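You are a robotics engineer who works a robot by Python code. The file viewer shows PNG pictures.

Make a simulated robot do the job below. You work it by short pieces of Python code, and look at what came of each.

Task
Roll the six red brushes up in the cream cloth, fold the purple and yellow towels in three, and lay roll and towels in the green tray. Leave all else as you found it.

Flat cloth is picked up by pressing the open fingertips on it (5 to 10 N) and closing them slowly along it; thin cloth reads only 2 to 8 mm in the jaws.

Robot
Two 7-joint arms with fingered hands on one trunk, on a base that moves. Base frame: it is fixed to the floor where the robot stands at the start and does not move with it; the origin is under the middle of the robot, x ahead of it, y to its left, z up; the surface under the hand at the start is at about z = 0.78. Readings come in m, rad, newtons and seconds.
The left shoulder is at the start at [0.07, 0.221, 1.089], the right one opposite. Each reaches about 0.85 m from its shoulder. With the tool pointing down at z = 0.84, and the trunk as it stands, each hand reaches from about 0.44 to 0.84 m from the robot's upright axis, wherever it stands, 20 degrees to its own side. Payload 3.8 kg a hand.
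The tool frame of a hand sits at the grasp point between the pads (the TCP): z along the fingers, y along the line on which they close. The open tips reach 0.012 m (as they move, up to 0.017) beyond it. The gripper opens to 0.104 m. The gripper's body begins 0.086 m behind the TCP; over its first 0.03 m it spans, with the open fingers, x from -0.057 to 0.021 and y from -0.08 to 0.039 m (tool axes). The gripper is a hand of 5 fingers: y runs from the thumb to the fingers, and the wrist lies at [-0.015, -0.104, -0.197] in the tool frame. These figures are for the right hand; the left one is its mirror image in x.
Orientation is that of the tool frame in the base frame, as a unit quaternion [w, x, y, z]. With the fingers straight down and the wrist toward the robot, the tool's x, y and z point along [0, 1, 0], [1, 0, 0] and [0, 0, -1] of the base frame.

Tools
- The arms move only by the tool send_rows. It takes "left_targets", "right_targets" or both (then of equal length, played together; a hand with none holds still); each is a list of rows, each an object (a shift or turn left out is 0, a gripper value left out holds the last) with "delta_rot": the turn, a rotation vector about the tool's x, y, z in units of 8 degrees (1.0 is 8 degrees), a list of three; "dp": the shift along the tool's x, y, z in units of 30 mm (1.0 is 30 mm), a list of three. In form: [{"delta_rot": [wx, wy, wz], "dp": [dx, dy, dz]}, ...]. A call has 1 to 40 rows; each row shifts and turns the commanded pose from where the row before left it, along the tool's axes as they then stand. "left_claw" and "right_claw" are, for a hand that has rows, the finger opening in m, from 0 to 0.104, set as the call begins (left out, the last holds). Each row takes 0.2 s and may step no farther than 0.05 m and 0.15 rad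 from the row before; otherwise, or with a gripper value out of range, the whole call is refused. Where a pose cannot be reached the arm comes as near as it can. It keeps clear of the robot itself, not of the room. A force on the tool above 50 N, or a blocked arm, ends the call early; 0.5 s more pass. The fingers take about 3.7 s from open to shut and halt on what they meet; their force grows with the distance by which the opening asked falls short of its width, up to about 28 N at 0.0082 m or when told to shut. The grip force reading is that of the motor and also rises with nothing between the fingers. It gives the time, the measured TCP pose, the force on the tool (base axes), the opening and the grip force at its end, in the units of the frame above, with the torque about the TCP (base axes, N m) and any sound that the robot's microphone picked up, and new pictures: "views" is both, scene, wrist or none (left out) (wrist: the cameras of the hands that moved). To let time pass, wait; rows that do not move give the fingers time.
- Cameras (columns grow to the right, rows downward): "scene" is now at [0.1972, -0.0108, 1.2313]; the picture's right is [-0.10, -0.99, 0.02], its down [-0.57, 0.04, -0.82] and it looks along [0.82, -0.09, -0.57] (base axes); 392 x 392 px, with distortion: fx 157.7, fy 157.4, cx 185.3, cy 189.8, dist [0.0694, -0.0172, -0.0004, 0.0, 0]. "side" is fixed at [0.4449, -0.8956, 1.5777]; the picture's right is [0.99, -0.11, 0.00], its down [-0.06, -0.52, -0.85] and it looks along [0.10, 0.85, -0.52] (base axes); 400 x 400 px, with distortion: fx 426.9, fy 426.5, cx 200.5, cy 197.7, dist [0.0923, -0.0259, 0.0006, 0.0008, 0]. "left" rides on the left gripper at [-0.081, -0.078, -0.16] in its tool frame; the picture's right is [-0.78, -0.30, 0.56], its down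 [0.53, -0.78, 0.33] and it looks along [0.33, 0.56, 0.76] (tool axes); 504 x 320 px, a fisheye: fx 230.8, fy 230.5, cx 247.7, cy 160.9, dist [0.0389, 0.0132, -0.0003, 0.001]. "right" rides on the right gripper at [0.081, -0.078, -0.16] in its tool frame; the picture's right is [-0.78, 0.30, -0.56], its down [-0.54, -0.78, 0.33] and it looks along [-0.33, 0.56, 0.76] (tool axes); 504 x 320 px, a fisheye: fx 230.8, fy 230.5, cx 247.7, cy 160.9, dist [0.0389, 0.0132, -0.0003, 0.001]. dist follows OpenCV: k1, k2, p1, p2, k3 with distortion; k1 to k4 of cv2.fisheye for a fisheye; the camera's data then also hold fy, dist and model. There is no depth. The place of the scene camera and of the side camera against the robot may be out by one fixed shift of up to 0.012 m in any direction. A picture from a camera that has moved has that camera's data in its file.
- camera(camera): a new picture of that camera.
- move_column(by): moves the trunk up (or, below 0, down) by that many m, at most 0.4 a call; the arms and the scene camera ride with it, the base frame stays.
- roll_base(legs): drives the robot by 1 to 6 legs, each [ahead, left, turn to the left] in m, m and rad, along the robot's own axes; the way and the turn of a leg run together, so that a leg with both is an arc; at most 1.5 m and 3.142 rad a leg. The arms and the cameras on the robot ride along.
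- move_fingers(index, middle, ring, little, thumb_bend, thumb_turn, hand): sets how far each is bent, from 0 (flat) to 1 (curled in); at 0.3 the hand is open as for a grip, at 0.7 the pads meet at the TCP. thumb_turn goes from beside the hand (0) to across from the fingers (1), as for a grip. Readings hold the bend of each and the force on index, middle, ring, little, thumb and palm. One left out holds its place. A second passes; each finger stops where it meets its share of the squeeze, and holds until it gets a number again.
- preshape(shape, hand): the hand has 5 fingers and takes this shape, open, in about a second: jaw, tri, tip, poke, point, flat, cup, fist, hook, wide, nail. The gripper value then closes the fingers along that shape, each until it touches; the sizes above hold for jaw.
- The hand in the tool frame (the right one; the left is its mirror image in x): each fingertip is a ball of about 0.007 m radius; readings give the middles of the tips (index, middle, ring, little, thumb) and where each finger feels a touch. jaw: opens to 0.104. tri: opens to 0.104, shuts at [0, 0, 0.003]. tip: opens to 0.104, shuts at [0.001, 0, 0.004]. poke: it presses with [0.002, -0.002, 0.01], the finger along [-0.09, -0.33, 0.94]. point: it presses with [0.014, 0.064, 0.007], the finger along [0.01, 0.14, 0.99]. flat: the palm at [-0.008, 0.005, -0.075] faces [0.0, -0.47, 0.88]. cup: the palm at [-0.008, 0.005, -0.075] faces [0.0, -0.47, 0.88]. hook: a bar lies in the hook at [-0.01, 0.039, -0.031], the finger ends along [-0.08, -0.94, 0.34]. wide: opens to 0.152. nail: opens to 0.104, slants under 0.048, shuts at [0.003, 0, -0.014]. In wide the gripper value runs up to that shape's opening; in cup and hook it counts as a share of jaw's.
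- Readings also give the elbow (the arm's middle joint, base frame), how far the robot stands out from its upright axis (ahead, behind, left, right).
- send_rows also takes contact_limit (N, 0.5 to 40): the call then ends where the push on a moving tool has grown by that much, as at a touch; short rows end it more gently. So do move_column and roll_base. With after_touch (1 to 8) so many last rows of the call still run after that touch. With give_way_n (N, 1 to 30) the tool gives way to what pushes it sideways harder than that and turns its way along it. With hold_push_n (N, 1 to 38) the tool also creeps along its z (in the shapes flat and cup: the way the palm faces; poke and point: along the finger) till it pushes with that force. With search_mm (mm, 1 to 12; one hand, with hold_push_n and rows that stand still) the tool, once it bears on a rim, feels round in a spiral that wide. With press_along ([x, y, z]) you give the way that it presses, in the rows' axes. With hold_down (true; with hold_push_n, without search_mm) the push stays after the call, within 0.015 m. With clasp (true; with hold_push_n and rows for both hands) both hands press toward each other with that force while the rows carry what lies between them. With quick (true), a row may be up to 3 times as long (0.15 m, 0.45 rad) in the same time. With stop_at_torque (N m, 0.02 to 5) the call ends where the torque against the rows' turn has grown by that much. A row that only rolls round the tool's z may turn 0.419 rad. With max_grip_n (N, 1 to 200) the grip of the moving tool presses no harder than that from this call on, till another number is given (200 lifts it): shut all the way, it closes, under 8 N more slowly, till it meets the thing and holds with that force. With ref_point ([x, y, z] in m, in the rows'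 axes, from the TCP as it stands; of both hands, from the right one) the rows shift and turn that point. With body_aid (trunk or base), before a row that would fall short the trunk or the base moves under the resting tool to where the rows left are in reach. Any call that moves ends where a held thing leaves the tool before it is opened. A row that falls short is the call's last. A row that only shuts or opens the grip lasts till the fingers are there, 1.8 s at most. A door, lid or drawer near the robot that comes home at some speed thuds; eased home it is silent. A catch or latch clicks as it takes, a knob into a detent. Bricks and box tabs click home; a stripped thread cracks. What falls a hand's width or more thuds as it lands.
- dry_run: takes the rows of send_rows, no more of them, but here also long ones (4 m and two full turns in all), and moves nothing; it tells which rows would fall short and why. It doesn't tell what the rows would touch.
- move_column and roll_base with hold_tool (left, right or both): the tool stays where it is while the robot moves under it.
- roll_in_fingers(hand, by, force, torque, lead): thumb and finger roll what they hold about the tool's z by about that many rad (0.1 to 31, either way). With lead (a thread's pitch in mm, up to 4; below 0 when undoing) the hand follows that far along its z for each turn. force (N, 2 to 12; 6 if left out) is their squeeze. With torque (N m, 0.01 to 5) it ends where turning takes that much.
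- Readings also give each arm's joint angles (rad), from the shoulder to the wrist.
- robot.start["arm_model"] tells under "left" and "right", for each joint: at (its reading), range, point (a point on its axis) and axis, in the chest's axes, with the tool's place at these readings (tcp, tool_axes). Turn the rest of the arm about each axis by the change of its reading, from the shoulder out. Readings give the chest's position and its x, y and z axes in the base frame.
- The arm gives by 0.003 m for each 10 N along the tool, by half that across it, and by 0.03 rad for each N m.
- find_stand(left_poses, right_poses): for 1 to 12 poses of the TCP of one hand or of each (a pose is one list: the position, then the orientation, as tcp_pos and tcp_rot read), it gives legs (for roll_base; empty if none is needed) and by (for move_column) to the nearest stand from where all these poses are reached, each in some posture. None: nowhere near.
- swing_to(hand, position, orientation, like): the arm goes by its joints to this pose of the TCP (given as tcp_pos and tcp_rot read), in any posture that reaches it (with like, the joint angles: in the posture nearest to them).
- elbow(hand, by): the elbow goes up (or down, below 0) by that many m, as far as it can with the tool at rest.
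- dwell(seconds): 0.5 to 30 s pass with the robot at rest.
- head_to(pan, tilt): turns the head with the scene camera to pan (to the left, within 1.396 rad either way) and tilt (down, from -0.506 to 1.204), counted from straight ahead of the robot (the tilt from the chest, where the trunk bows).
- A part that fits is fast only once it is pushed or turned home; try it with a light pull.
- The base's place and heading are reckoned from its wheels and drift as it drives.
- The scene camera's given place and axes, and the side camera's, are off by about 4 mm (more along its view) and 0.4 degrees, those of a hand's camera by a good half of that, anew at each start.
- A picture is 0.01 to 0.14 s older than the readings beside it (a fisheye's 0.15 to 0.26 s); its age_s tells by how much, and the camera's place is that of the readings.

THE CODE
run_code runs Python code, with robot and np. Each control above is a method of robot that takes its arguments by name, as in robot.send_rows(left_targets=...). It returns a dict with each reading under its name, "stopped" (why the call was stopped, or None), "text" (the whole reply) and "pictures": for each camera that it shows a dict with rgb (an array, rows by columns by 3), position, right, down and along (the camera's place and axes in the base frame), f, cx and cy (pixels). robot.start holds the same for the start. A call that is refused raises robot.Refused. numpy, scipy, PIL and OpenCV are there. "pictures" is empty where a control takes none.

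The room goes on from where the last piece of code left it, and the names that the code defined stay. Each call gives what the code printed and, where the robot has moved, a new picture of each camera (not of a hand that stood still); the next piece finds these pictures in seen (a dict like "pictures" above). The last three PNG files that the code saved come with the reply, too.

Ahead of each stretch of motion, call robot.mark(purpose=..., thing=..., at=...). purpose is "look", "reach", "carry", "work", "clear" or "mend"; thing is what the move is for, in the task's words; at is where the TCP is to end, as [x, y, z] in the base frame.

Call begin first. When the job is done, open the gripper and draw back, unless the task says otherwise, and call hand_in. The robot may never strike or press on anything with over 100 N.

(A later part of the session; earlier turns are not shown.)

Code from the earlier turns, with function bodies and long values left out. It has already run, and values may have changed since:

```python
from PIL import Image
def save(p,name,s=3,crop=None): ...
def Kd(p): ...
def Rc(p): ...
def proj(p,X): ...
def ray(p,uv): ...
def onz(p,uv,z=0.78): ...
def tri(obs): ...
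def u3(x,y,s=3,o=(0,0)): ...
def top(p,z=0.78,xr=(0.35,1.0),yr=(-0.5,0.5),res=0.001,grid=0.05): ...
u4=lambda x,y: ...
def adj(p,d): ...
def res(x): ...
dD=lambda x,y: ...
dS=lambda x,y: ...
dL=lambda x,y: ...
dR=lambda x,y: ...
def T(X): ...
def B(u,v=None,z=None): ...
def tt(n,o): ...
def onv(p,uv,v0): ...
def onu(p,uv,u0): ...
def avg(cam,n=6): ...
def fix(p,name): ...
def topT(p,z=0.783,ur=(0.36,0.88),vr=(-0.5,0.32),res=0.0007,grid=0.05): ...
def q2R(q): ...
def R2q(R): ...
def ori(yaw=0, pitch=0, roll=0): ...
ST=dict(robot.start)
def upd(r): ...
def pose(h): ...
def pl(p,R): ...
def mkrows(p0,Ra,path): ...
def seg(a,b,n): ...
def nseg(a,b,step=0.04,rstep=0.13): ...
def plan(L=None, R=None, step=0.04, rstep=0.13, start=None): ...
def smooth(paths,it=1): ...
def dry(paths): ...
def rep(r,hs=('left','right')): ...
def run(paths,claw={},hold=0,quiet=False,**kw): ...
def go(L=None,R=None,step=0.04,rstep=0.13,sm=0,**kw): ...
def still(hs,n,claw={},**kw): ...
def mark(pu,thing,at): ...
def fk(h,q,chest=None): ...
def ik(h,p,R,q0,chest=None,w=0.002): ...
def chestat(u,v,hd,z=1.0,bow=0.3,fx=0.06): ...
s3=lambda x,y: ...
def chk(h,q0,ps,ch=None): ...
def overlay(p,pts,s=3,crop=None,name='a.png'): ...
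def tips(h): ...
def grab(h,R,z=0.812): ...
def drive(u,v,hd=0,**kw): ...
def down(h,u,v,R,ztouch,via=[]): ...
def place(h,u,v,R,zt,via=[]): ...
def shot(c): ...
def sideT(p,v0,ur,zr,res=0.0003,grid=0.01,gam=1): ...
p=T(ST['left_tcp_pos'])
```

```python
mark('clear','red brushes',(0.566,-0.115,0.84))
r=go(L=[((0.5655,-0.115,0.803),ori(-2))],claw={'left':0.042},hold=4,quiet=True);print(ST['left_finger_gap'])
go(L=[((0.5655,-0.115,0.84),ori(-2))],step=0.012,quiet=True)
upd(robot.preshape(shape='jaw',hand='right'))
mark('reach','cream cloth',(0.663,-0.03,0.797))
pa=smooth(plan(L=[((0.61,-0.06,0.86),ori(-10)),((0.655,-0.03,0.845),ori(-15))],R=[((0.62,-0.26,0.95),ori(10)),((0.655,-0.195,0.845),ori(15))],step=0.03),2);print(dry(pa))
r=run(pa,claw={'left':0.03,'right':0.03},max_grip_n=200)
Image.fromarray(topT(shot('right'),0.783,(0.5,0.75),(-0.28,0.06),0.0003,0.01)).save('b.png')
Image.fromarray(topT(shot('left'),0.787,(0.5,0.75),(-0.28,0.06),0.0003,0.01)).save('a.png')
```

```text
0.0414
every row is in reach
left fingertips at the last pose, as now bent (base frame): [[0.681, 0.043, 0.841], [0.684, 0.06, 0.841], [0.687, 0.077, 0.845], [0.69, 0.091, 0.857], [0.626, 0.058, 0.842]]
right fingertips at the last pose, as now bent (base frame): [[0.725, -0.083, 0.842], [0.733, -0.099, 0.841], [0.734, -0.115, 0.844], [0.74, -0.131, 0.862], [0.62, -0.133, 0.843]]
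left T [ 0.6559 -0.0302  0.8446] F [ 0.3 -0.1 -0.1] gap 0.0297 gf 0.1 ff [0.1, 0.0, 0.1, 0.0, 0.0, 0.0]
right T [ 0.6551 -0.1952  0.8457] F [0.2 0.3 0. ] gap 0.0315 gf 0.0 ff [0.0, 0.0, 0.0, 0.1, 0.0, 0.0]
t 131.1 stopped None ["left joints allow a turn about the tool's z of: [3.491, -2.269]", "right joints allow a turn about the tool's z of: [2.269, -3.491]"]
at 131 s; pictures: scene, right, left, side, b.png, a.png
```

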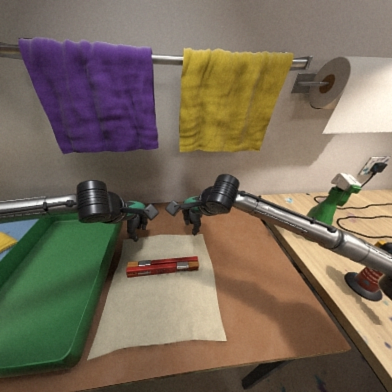

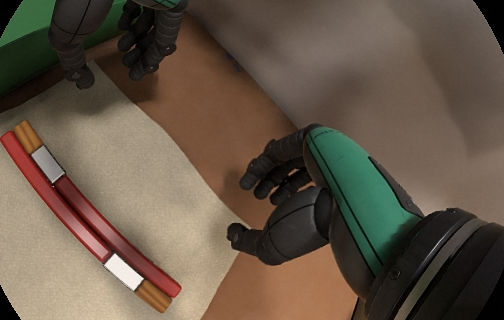

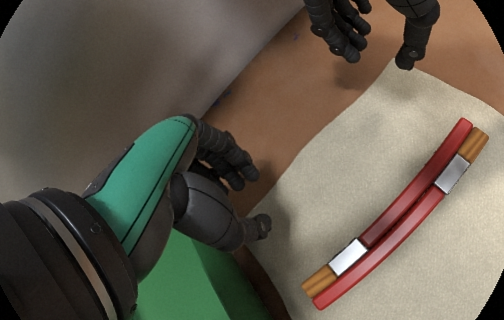

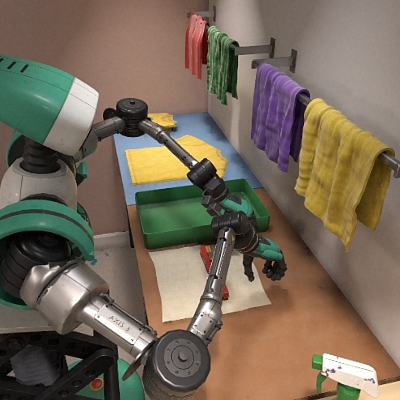

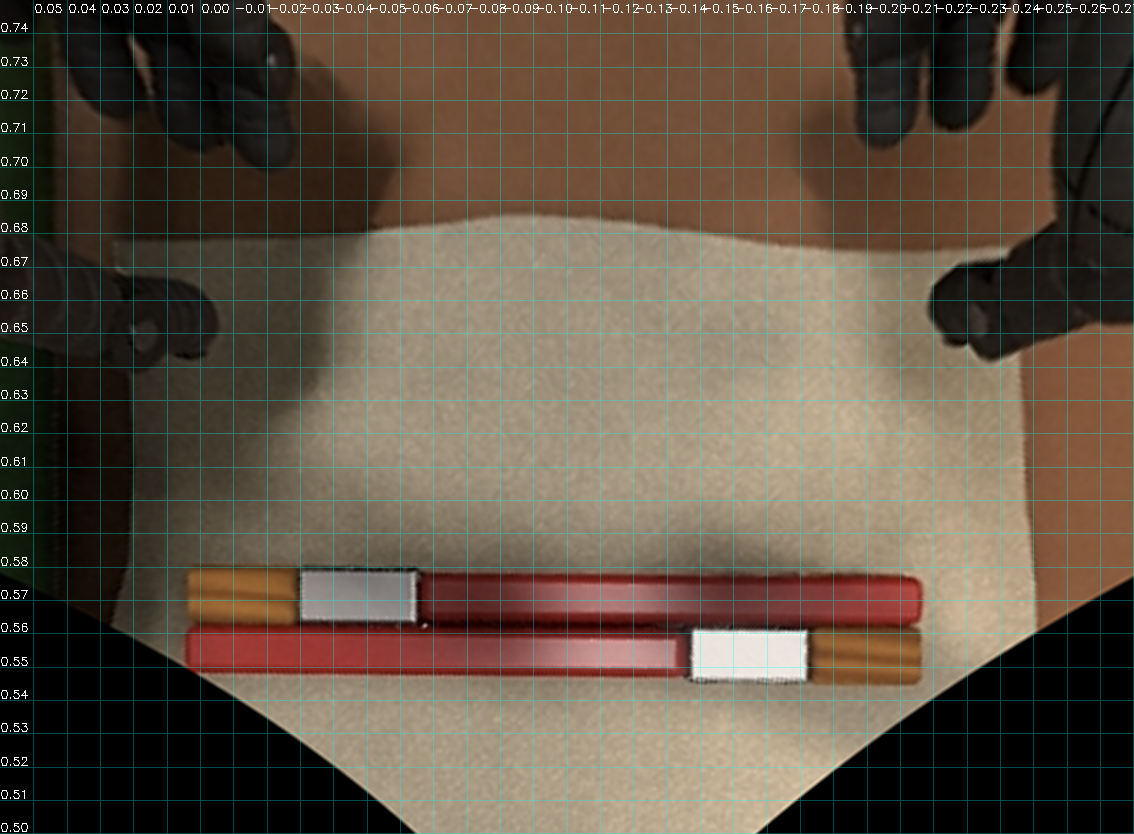

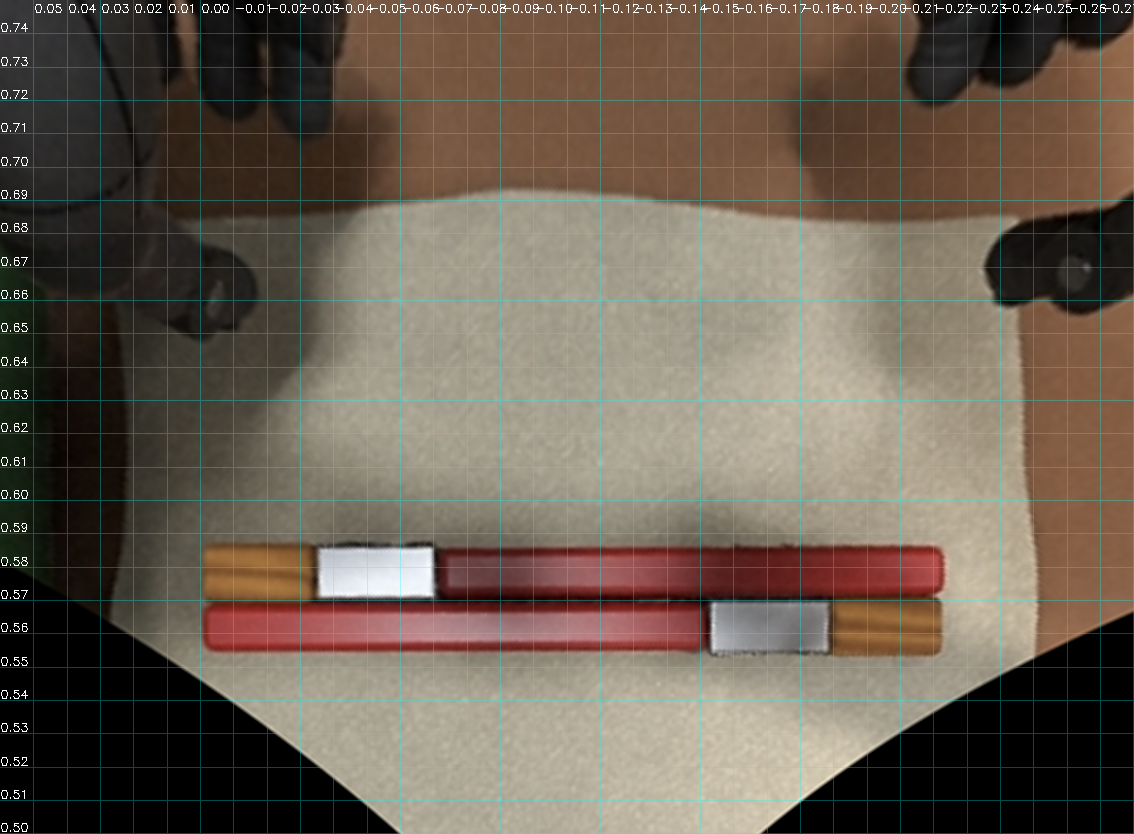

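```python
RL,RR=ori(-15),ori(15)
go(L=[((0.667,-0.03,0.803),RL)],R=[((0.662,-0.195,0.799),RR)],step=0.015,quiet=True)
r=still(['left','right'],6,hold_push_n=6)
mark('work','cream cloth',(0.667,-0.03,0.797))
r=still(['left','right'],10,claw={'left':0.0,'right':0.0},hold_push_n=6,max_grip_n=15)
print(ST['left_fingertips'],ST['right_fingertips'])
save(shot('left'),'a.png',3);save(shot('right'),'b.png',3);save(shot('side'),'c.png',7,(150,200,300,330))
```

```text
left T [ 0.6673 -0.0305  0.7973] F [-0.   0.4  7.5] gap 0.0294 gf 0.0 ff [6.2, 0.1, 0.0, 0.0, 0.1, 0.0]
right T [ 0.6617 -0.194   0.7934] F [-0.7 -0.4  7.1] gap 0.0285 gf 0.0 ff [0.0, 0.1, 0.0, 0.0, 3.9, 0.1]
t 134.1 stopped None ["left joints allow a turn about the tool's z of: [3.316, -2.443]", "right joints allow a turn about the tool's z of: [2.269, -3.316]"]
left T [ 0.6662 -0.0315  0.7981] F [-0.6 -1.1  6.4] gap 0.0 gf 15.3 ff [0.0, 0.0, 0.0, 0.1, 3.7, 0.1]
right T [ 0.6618 -0.1933  0.7932] F [-1.6  1.5  6.2] gap 0.0 gf 15.0 ff [0.1, 0.0, 0.1, 0.0, 0.1, 0.1]
t 138.1 stopped None ["left joints allow a turn about the tool's z of: [3.316, -2.443]", "right joints allow a turn about the tool's z of: [2.269, -3.316]"]
[[-0.0045, 0.0032, 0.0039], [0.0109, 0.0002, 0.004], [0.0275, -0.0009, 0.0007], [0.0427, 0.0023, -0.0126], [0.0009, -0.0086, 0.0037]] [[0.0038, 0.0049, 0.0056], [-0.0115, -0.0016, 0.0039], [-0.0274, -0.0009, 0.0011], [-0.043, 0.0015, -0.0115], [-0.0009, -0.0016, 0.0027]]
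at 138 s; pictures: scene, right, left, side, a.png, b.png, c.png
```

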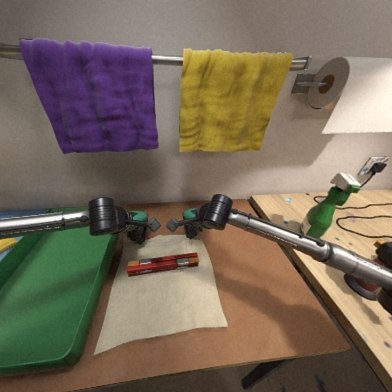

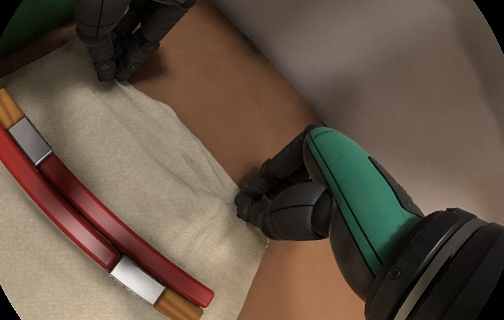

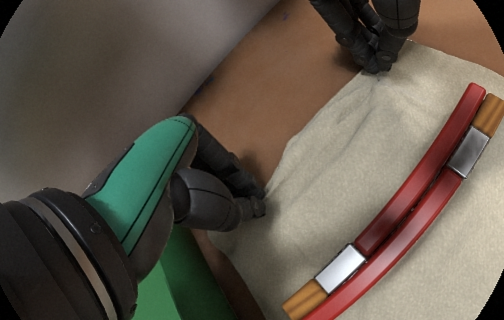

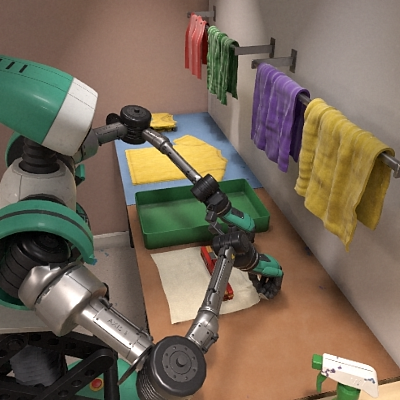

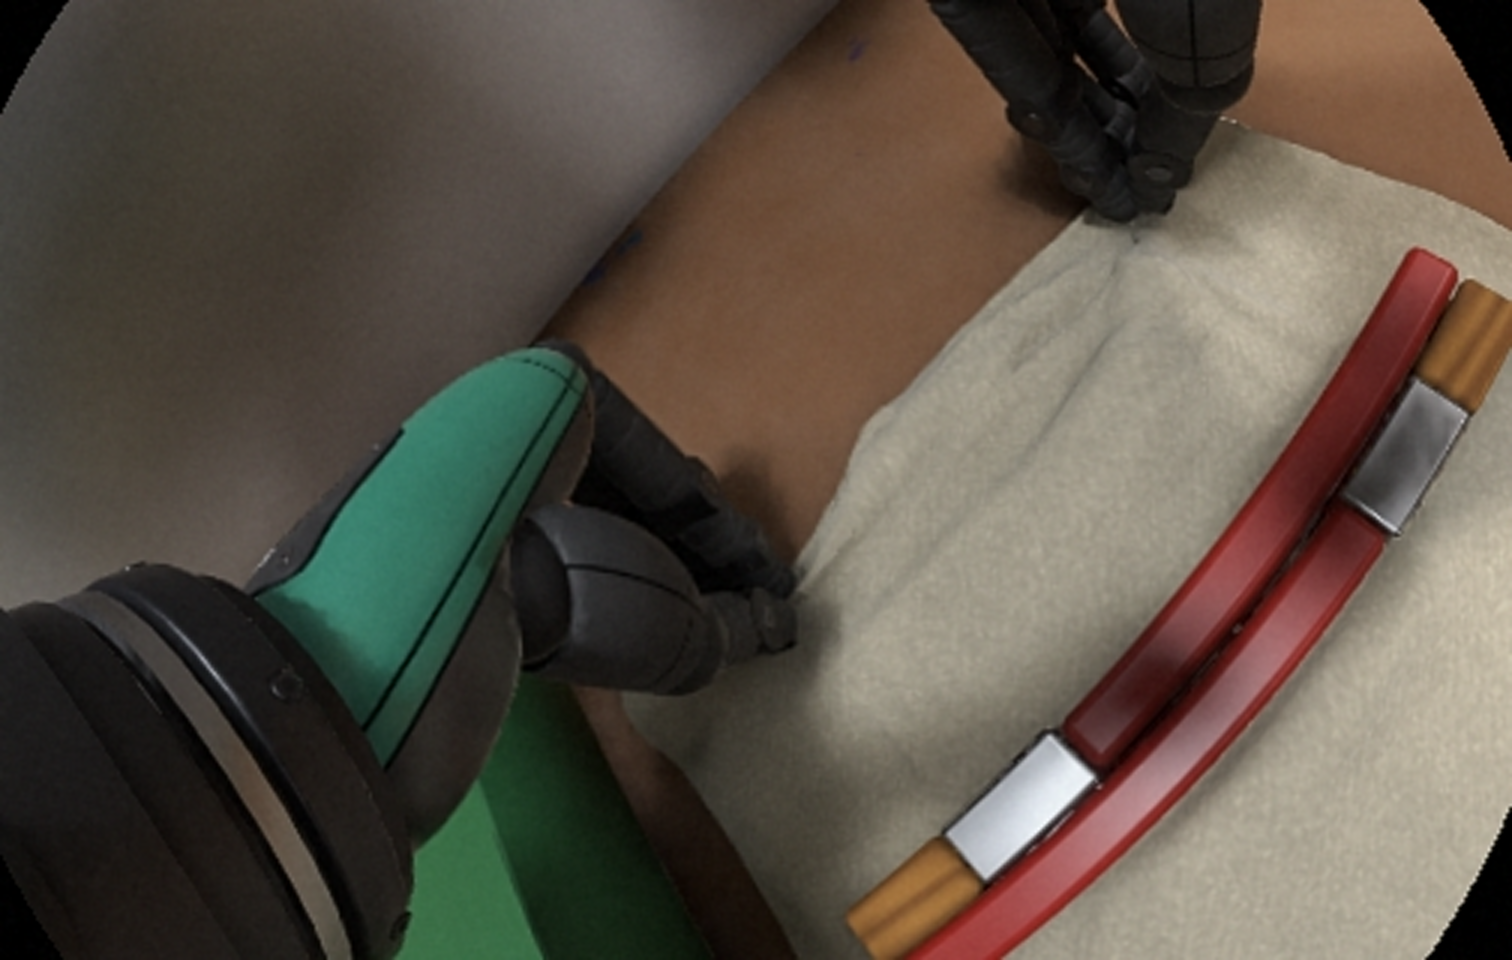

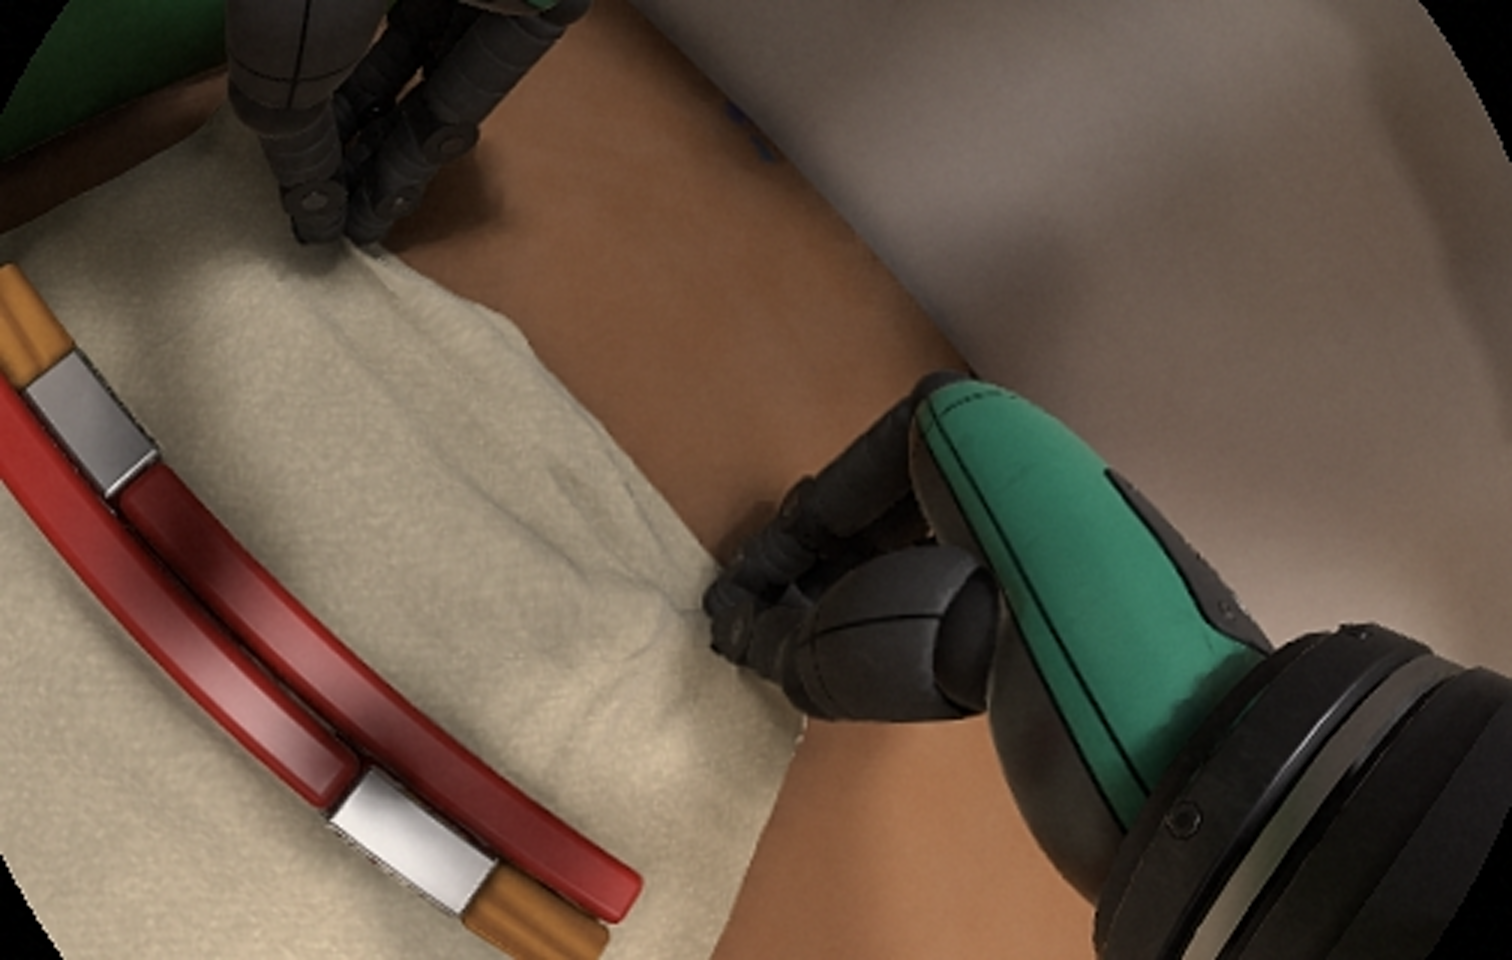

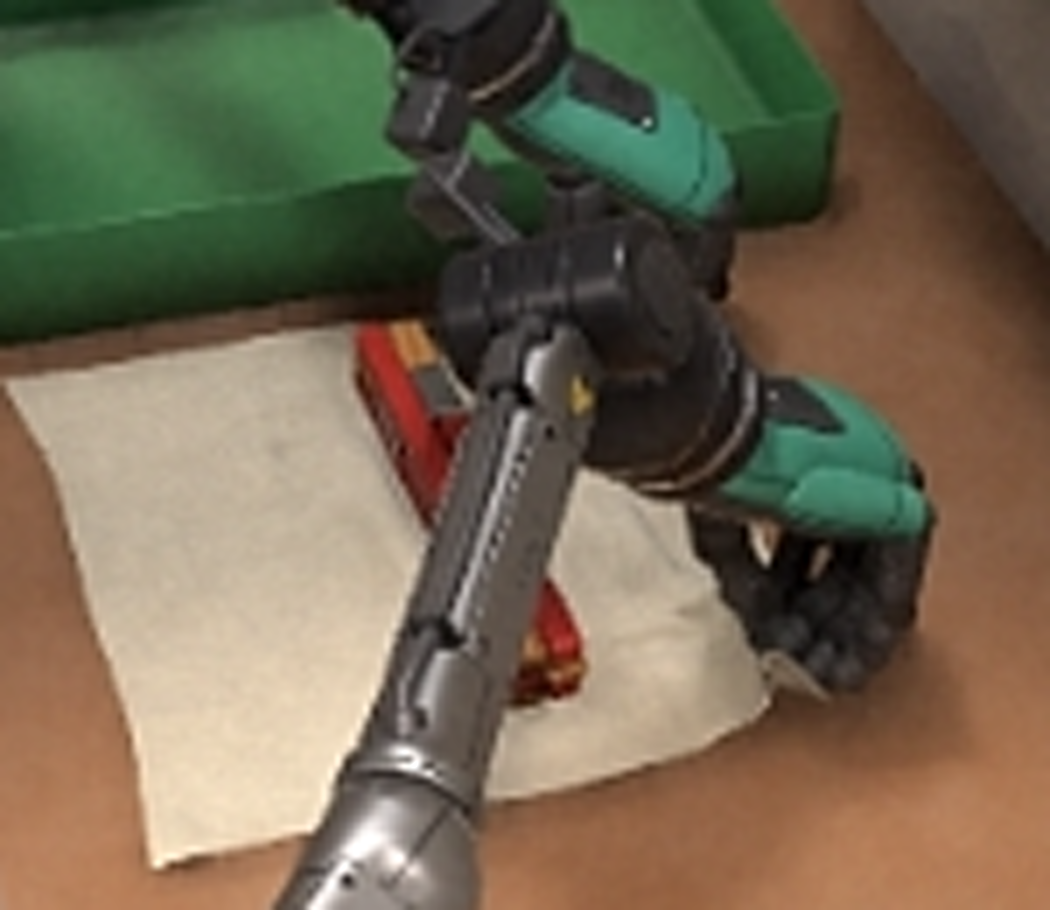

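```python
mark('work','cream cloth',(0.545,-0.03,0.815))
r=go(L=[((0.657,-0.033,0.825),RL)],R=[((0.653,-0.192,0.821),RR)],step=0.007)
print(ST['left_fingertips'],ST['right_fingertips'])
save(shot('left'),'a.png',3);save(shot('right'),'b.png',3);save(shot('side'),'c.png',7,(150,200,300,330))
```

```text
left T [ 0.6571 -0.0318  0.8218] F [ 0.1 -0.  -0.2] gap 0.0 gf 15.2 ff [0.0, 0.0, 0.1, 0.1, 0.0, 0.0]
right T [ 0.6532 -0.1938  0.8174] F [0.  0.2 0. ] gap 0.0 gf 3.1 ff [0.1, 0.1, 0.0, 0.0, 0.0, 0.0]
t 139.6 stopped None ["left joints allow a turn about the tool's z of: [3.491, -2.269]", "right joints allow a turn about the tool's z of: [2.269, -3.491]"]
[[-0.0045, 0.0032, 0.0039], [0.0109, 0.0002, 0.004], [0.0275, -0.0009, 0.0007], [0.0427, 0.0023, -0.0126], [0.0013, -0.0088, 0.0044]] [[0.0066, 0.0055, 0.0052], [-0.0109, -0.0005, 0.0031], [-0.0267, 0.0014, 0.0004], [-0.0427, 0.0036, -0.0121], [-0.0004, -0.002, 0.0019]]
at 140 s; pictures: scene, right, left, side, a.png, b.png, c.png
```

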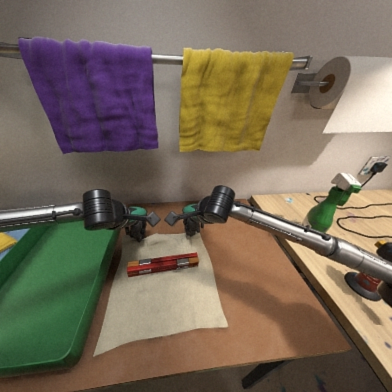

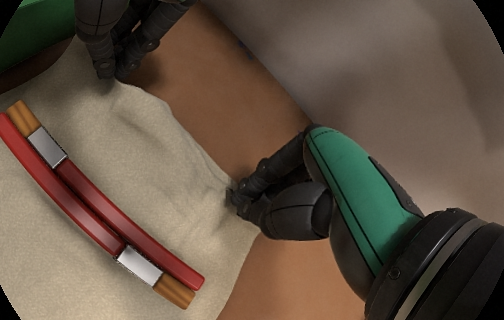

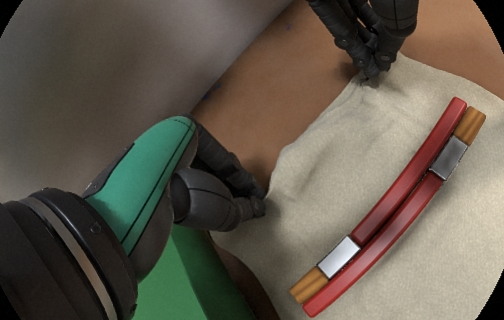

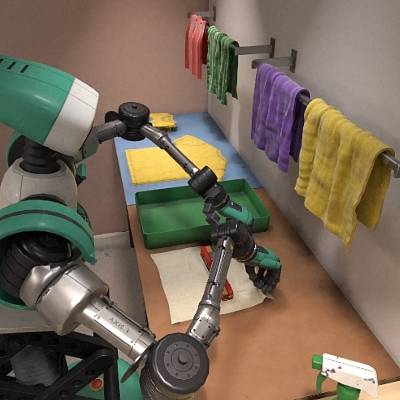

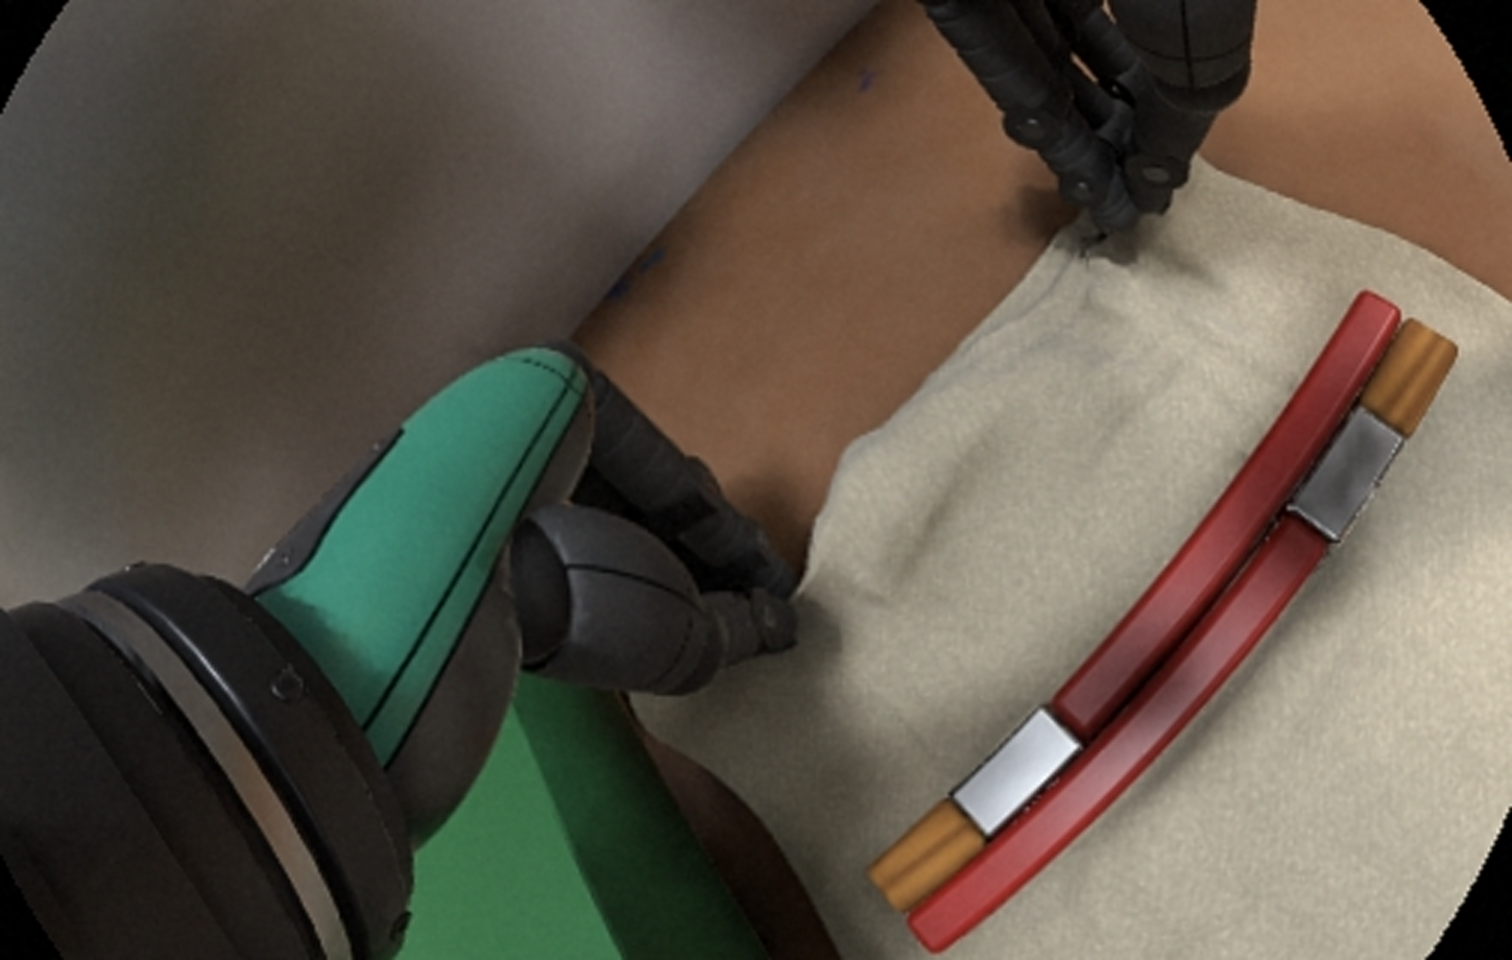

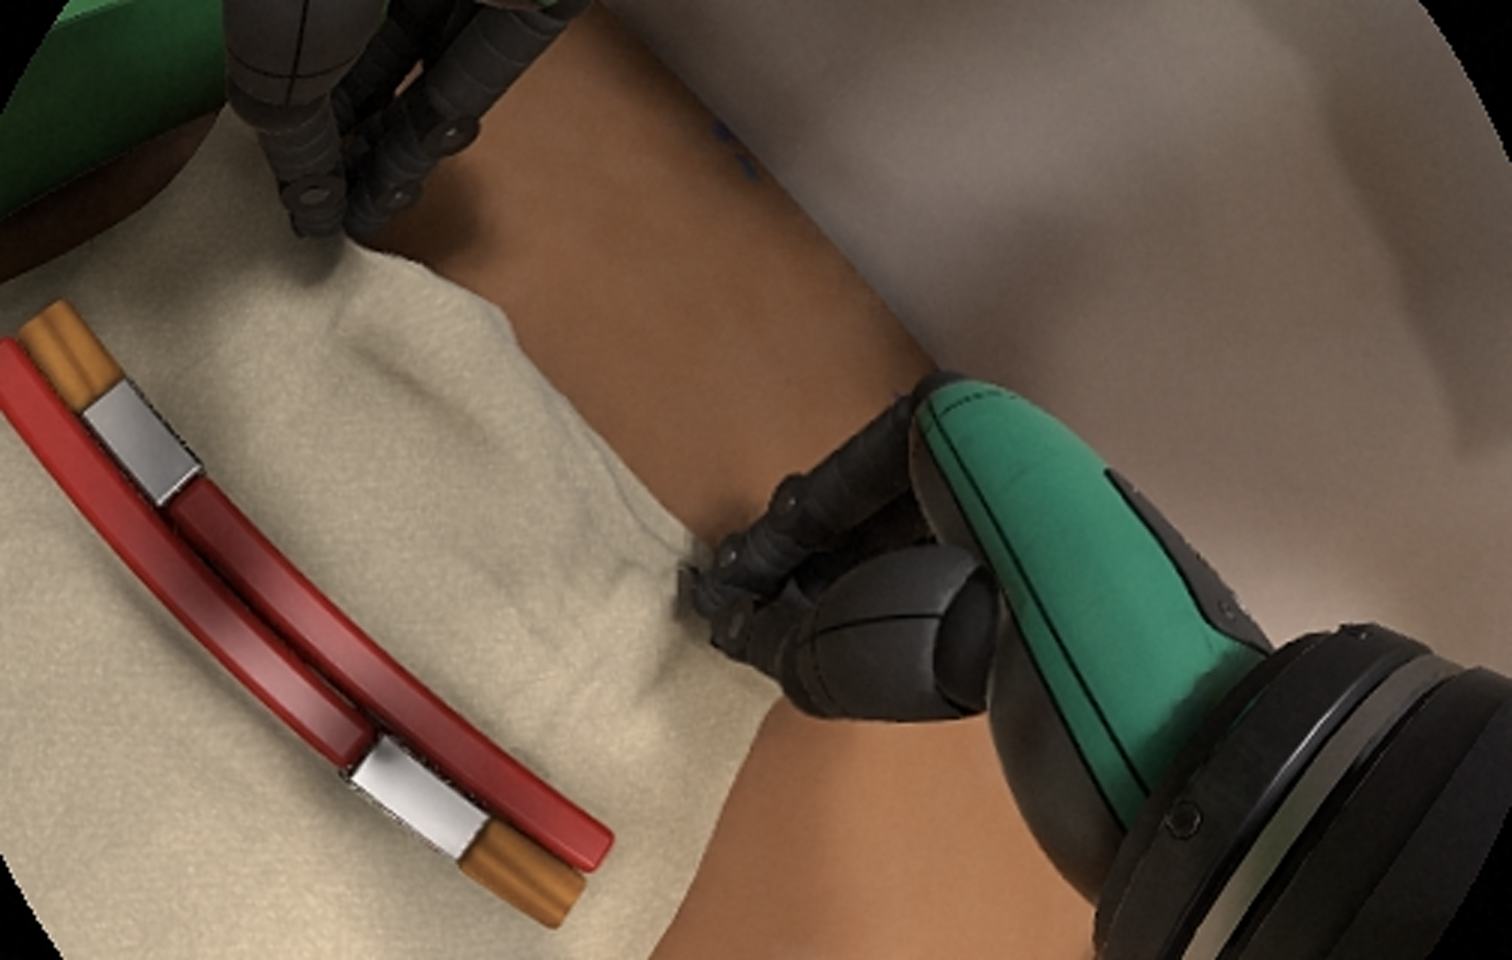

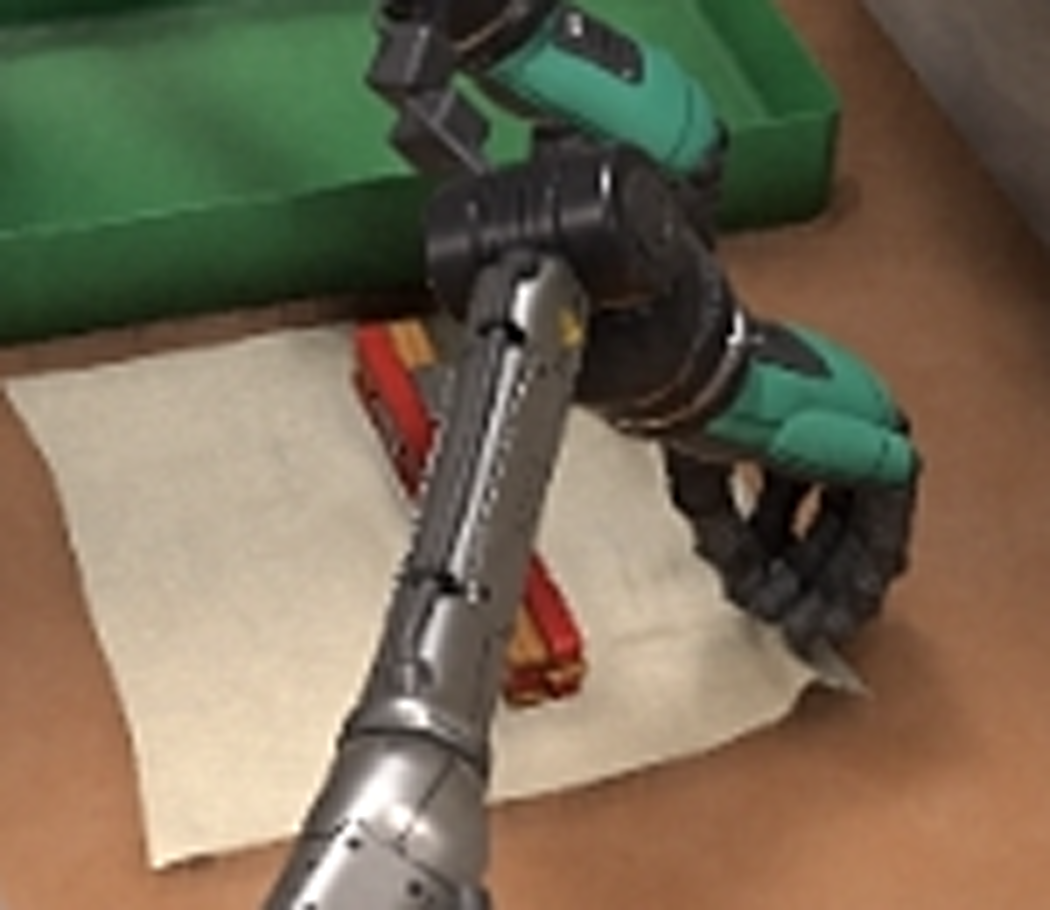

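```python
mark('mend','cream cloth',(0.655,-0.195,0.793))
r=go(R=[((0.653,-0.194,0.822),RR)],claw={'right':0.04},hold=1)
r=still(['right'],1,claw={'right':0.04},quiet=True) if ST['right_finger_gap']<0.036 else r
Image.fromarray(topT(shot('right'),0.784,(0.5,0.75),(-0.28,0.06),0.0003,0.01)).save('b.png')
Image.fromarray(topT(shot('left'),0.788,(0.5,0.75),(-0.28,0.06),0.0003,0.01)).save('a.png')
print(T(tips('right')))
```

```text
right T [ 0.654  -0.1938  0.8225] F [0. 0. 0.] gap 0.0373 gf 0.0 ff [0.0, 0.0, 0.1, 0.0, 0.0, 0.1]
t 140.6 stopped None ["right joints allow a turn about the tool's z of: [2.269, -3.491]"]
[[ 0.6783 -0.1807  0.8184]
 [ 0.6817 -0.198   0.8181]
 [ 0.6872 -0.2142  0.8224]
 [ 0.6932 -0.227   0.834 ]
 [ 0.6264 -0.201   0.8199]]
at 141 s; pictures: scene, right, side, b.png, a.png
```

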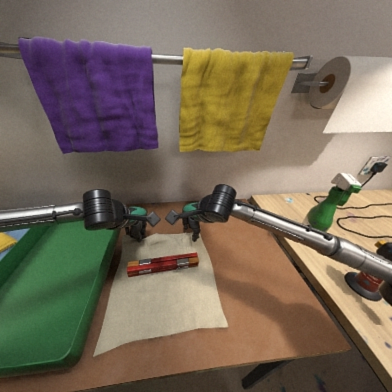

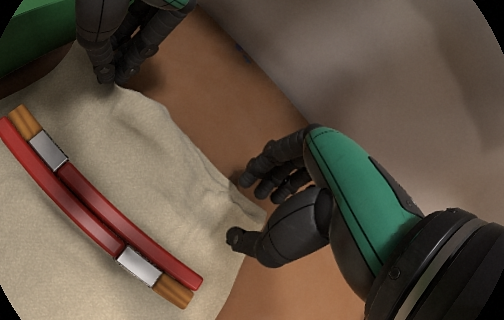

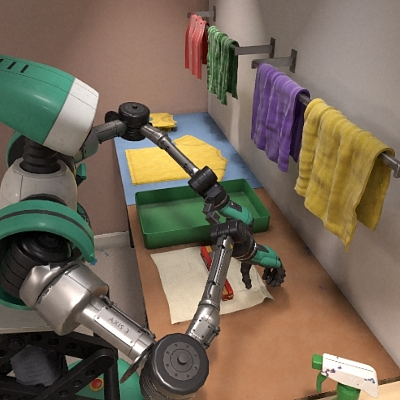

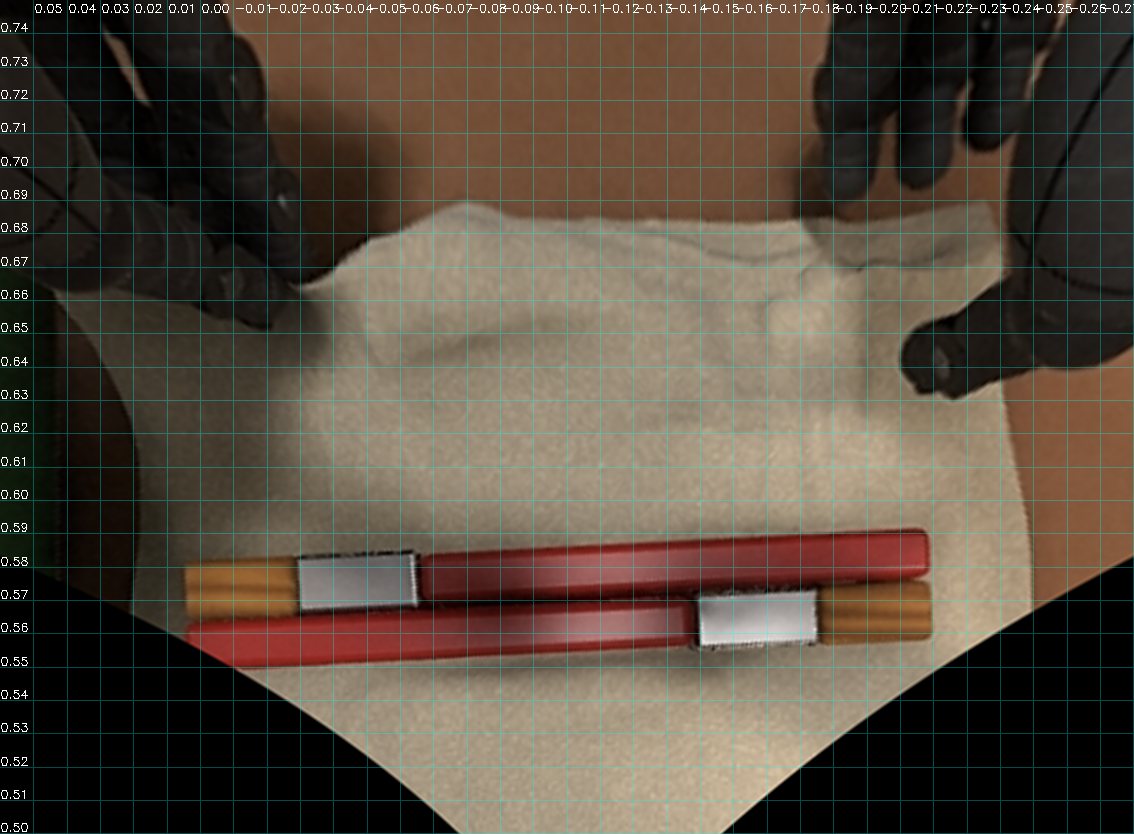

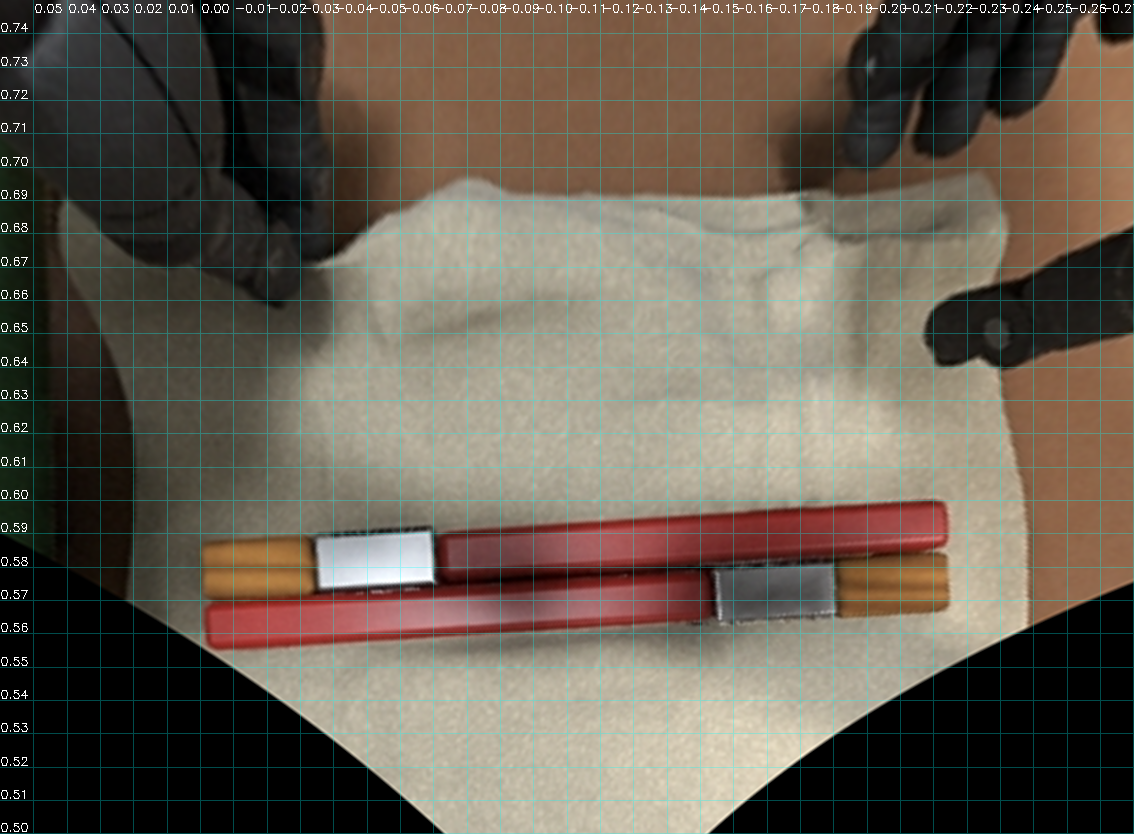

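```python
go(R=[((0.659,-0.188,0.797),RR)],step=0.012,quiet=True)
r=still(['right'],5,hold_push_n=8)
r=still(['right'],8,claw={'right':0.0},hold_push_n=8,max_grip_n=200)
print(ST['right_fingertips'])
r=go(R=[((0.655,-0.189,0.818),RR)],step=0.006)
print(ST['right_fingertips'])
save(shot('left'),'a.png',3);save(shot('side'),'c.png',7,(150,200,300,330))
```

```text
right T [ 0.6583 -0.1879  0.7924] F [-1.4 -0.5  7.6] gap 0.0419 gf 8.5 ff [0.3, 0.5, 0.0, 0.0, 0.3, 0.0]
t 143.0 stopped None ["right joints allow a turn about the tool's z of: [2.269, -3.316]"]
right T [ 0.6585 -0.1861  0.7929] F [-0.5  1.8  8.7] gap 0.0048 gf 28.2 ff [8.9, 0.1, 0.0, 0.0, 0.0, 0.1]
t 145.5 stopped None ["right joints allow a turn about the tool's z of: [2.269, -3.316]"]
[[0.001, 0.0122, 0.0036], [-0.0118, 0.0052, 0.0009], [-0.0285, 0.0047, 0.0003], [-0.0432, 0.0058, -0.0114], [0.0011, 0.0008, -0.0016]]
right T [ 0.6545 -0.1909  0.8126] F [-0.1  0.2 -0.3] gap 0.0046 gf 27.9 ff [0.0, 0.0, 0.0, 0.1, 0.0, 0.0]
t 147.0 stopped None ["right joints allow a turn about the tool's z of: [2.269, -3.491]"]
[[0.0017, 0.0119, 0.0036], [-0.0118, 0.0052, 0.0009], [-0.0285, 0.0047, 0.0003], [-0.0432, 0.0058, -0.0114], [0.001, 0.0006, -0.0013]]
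at 147 s; pictures: scene, right, side, a.png, c.png
```

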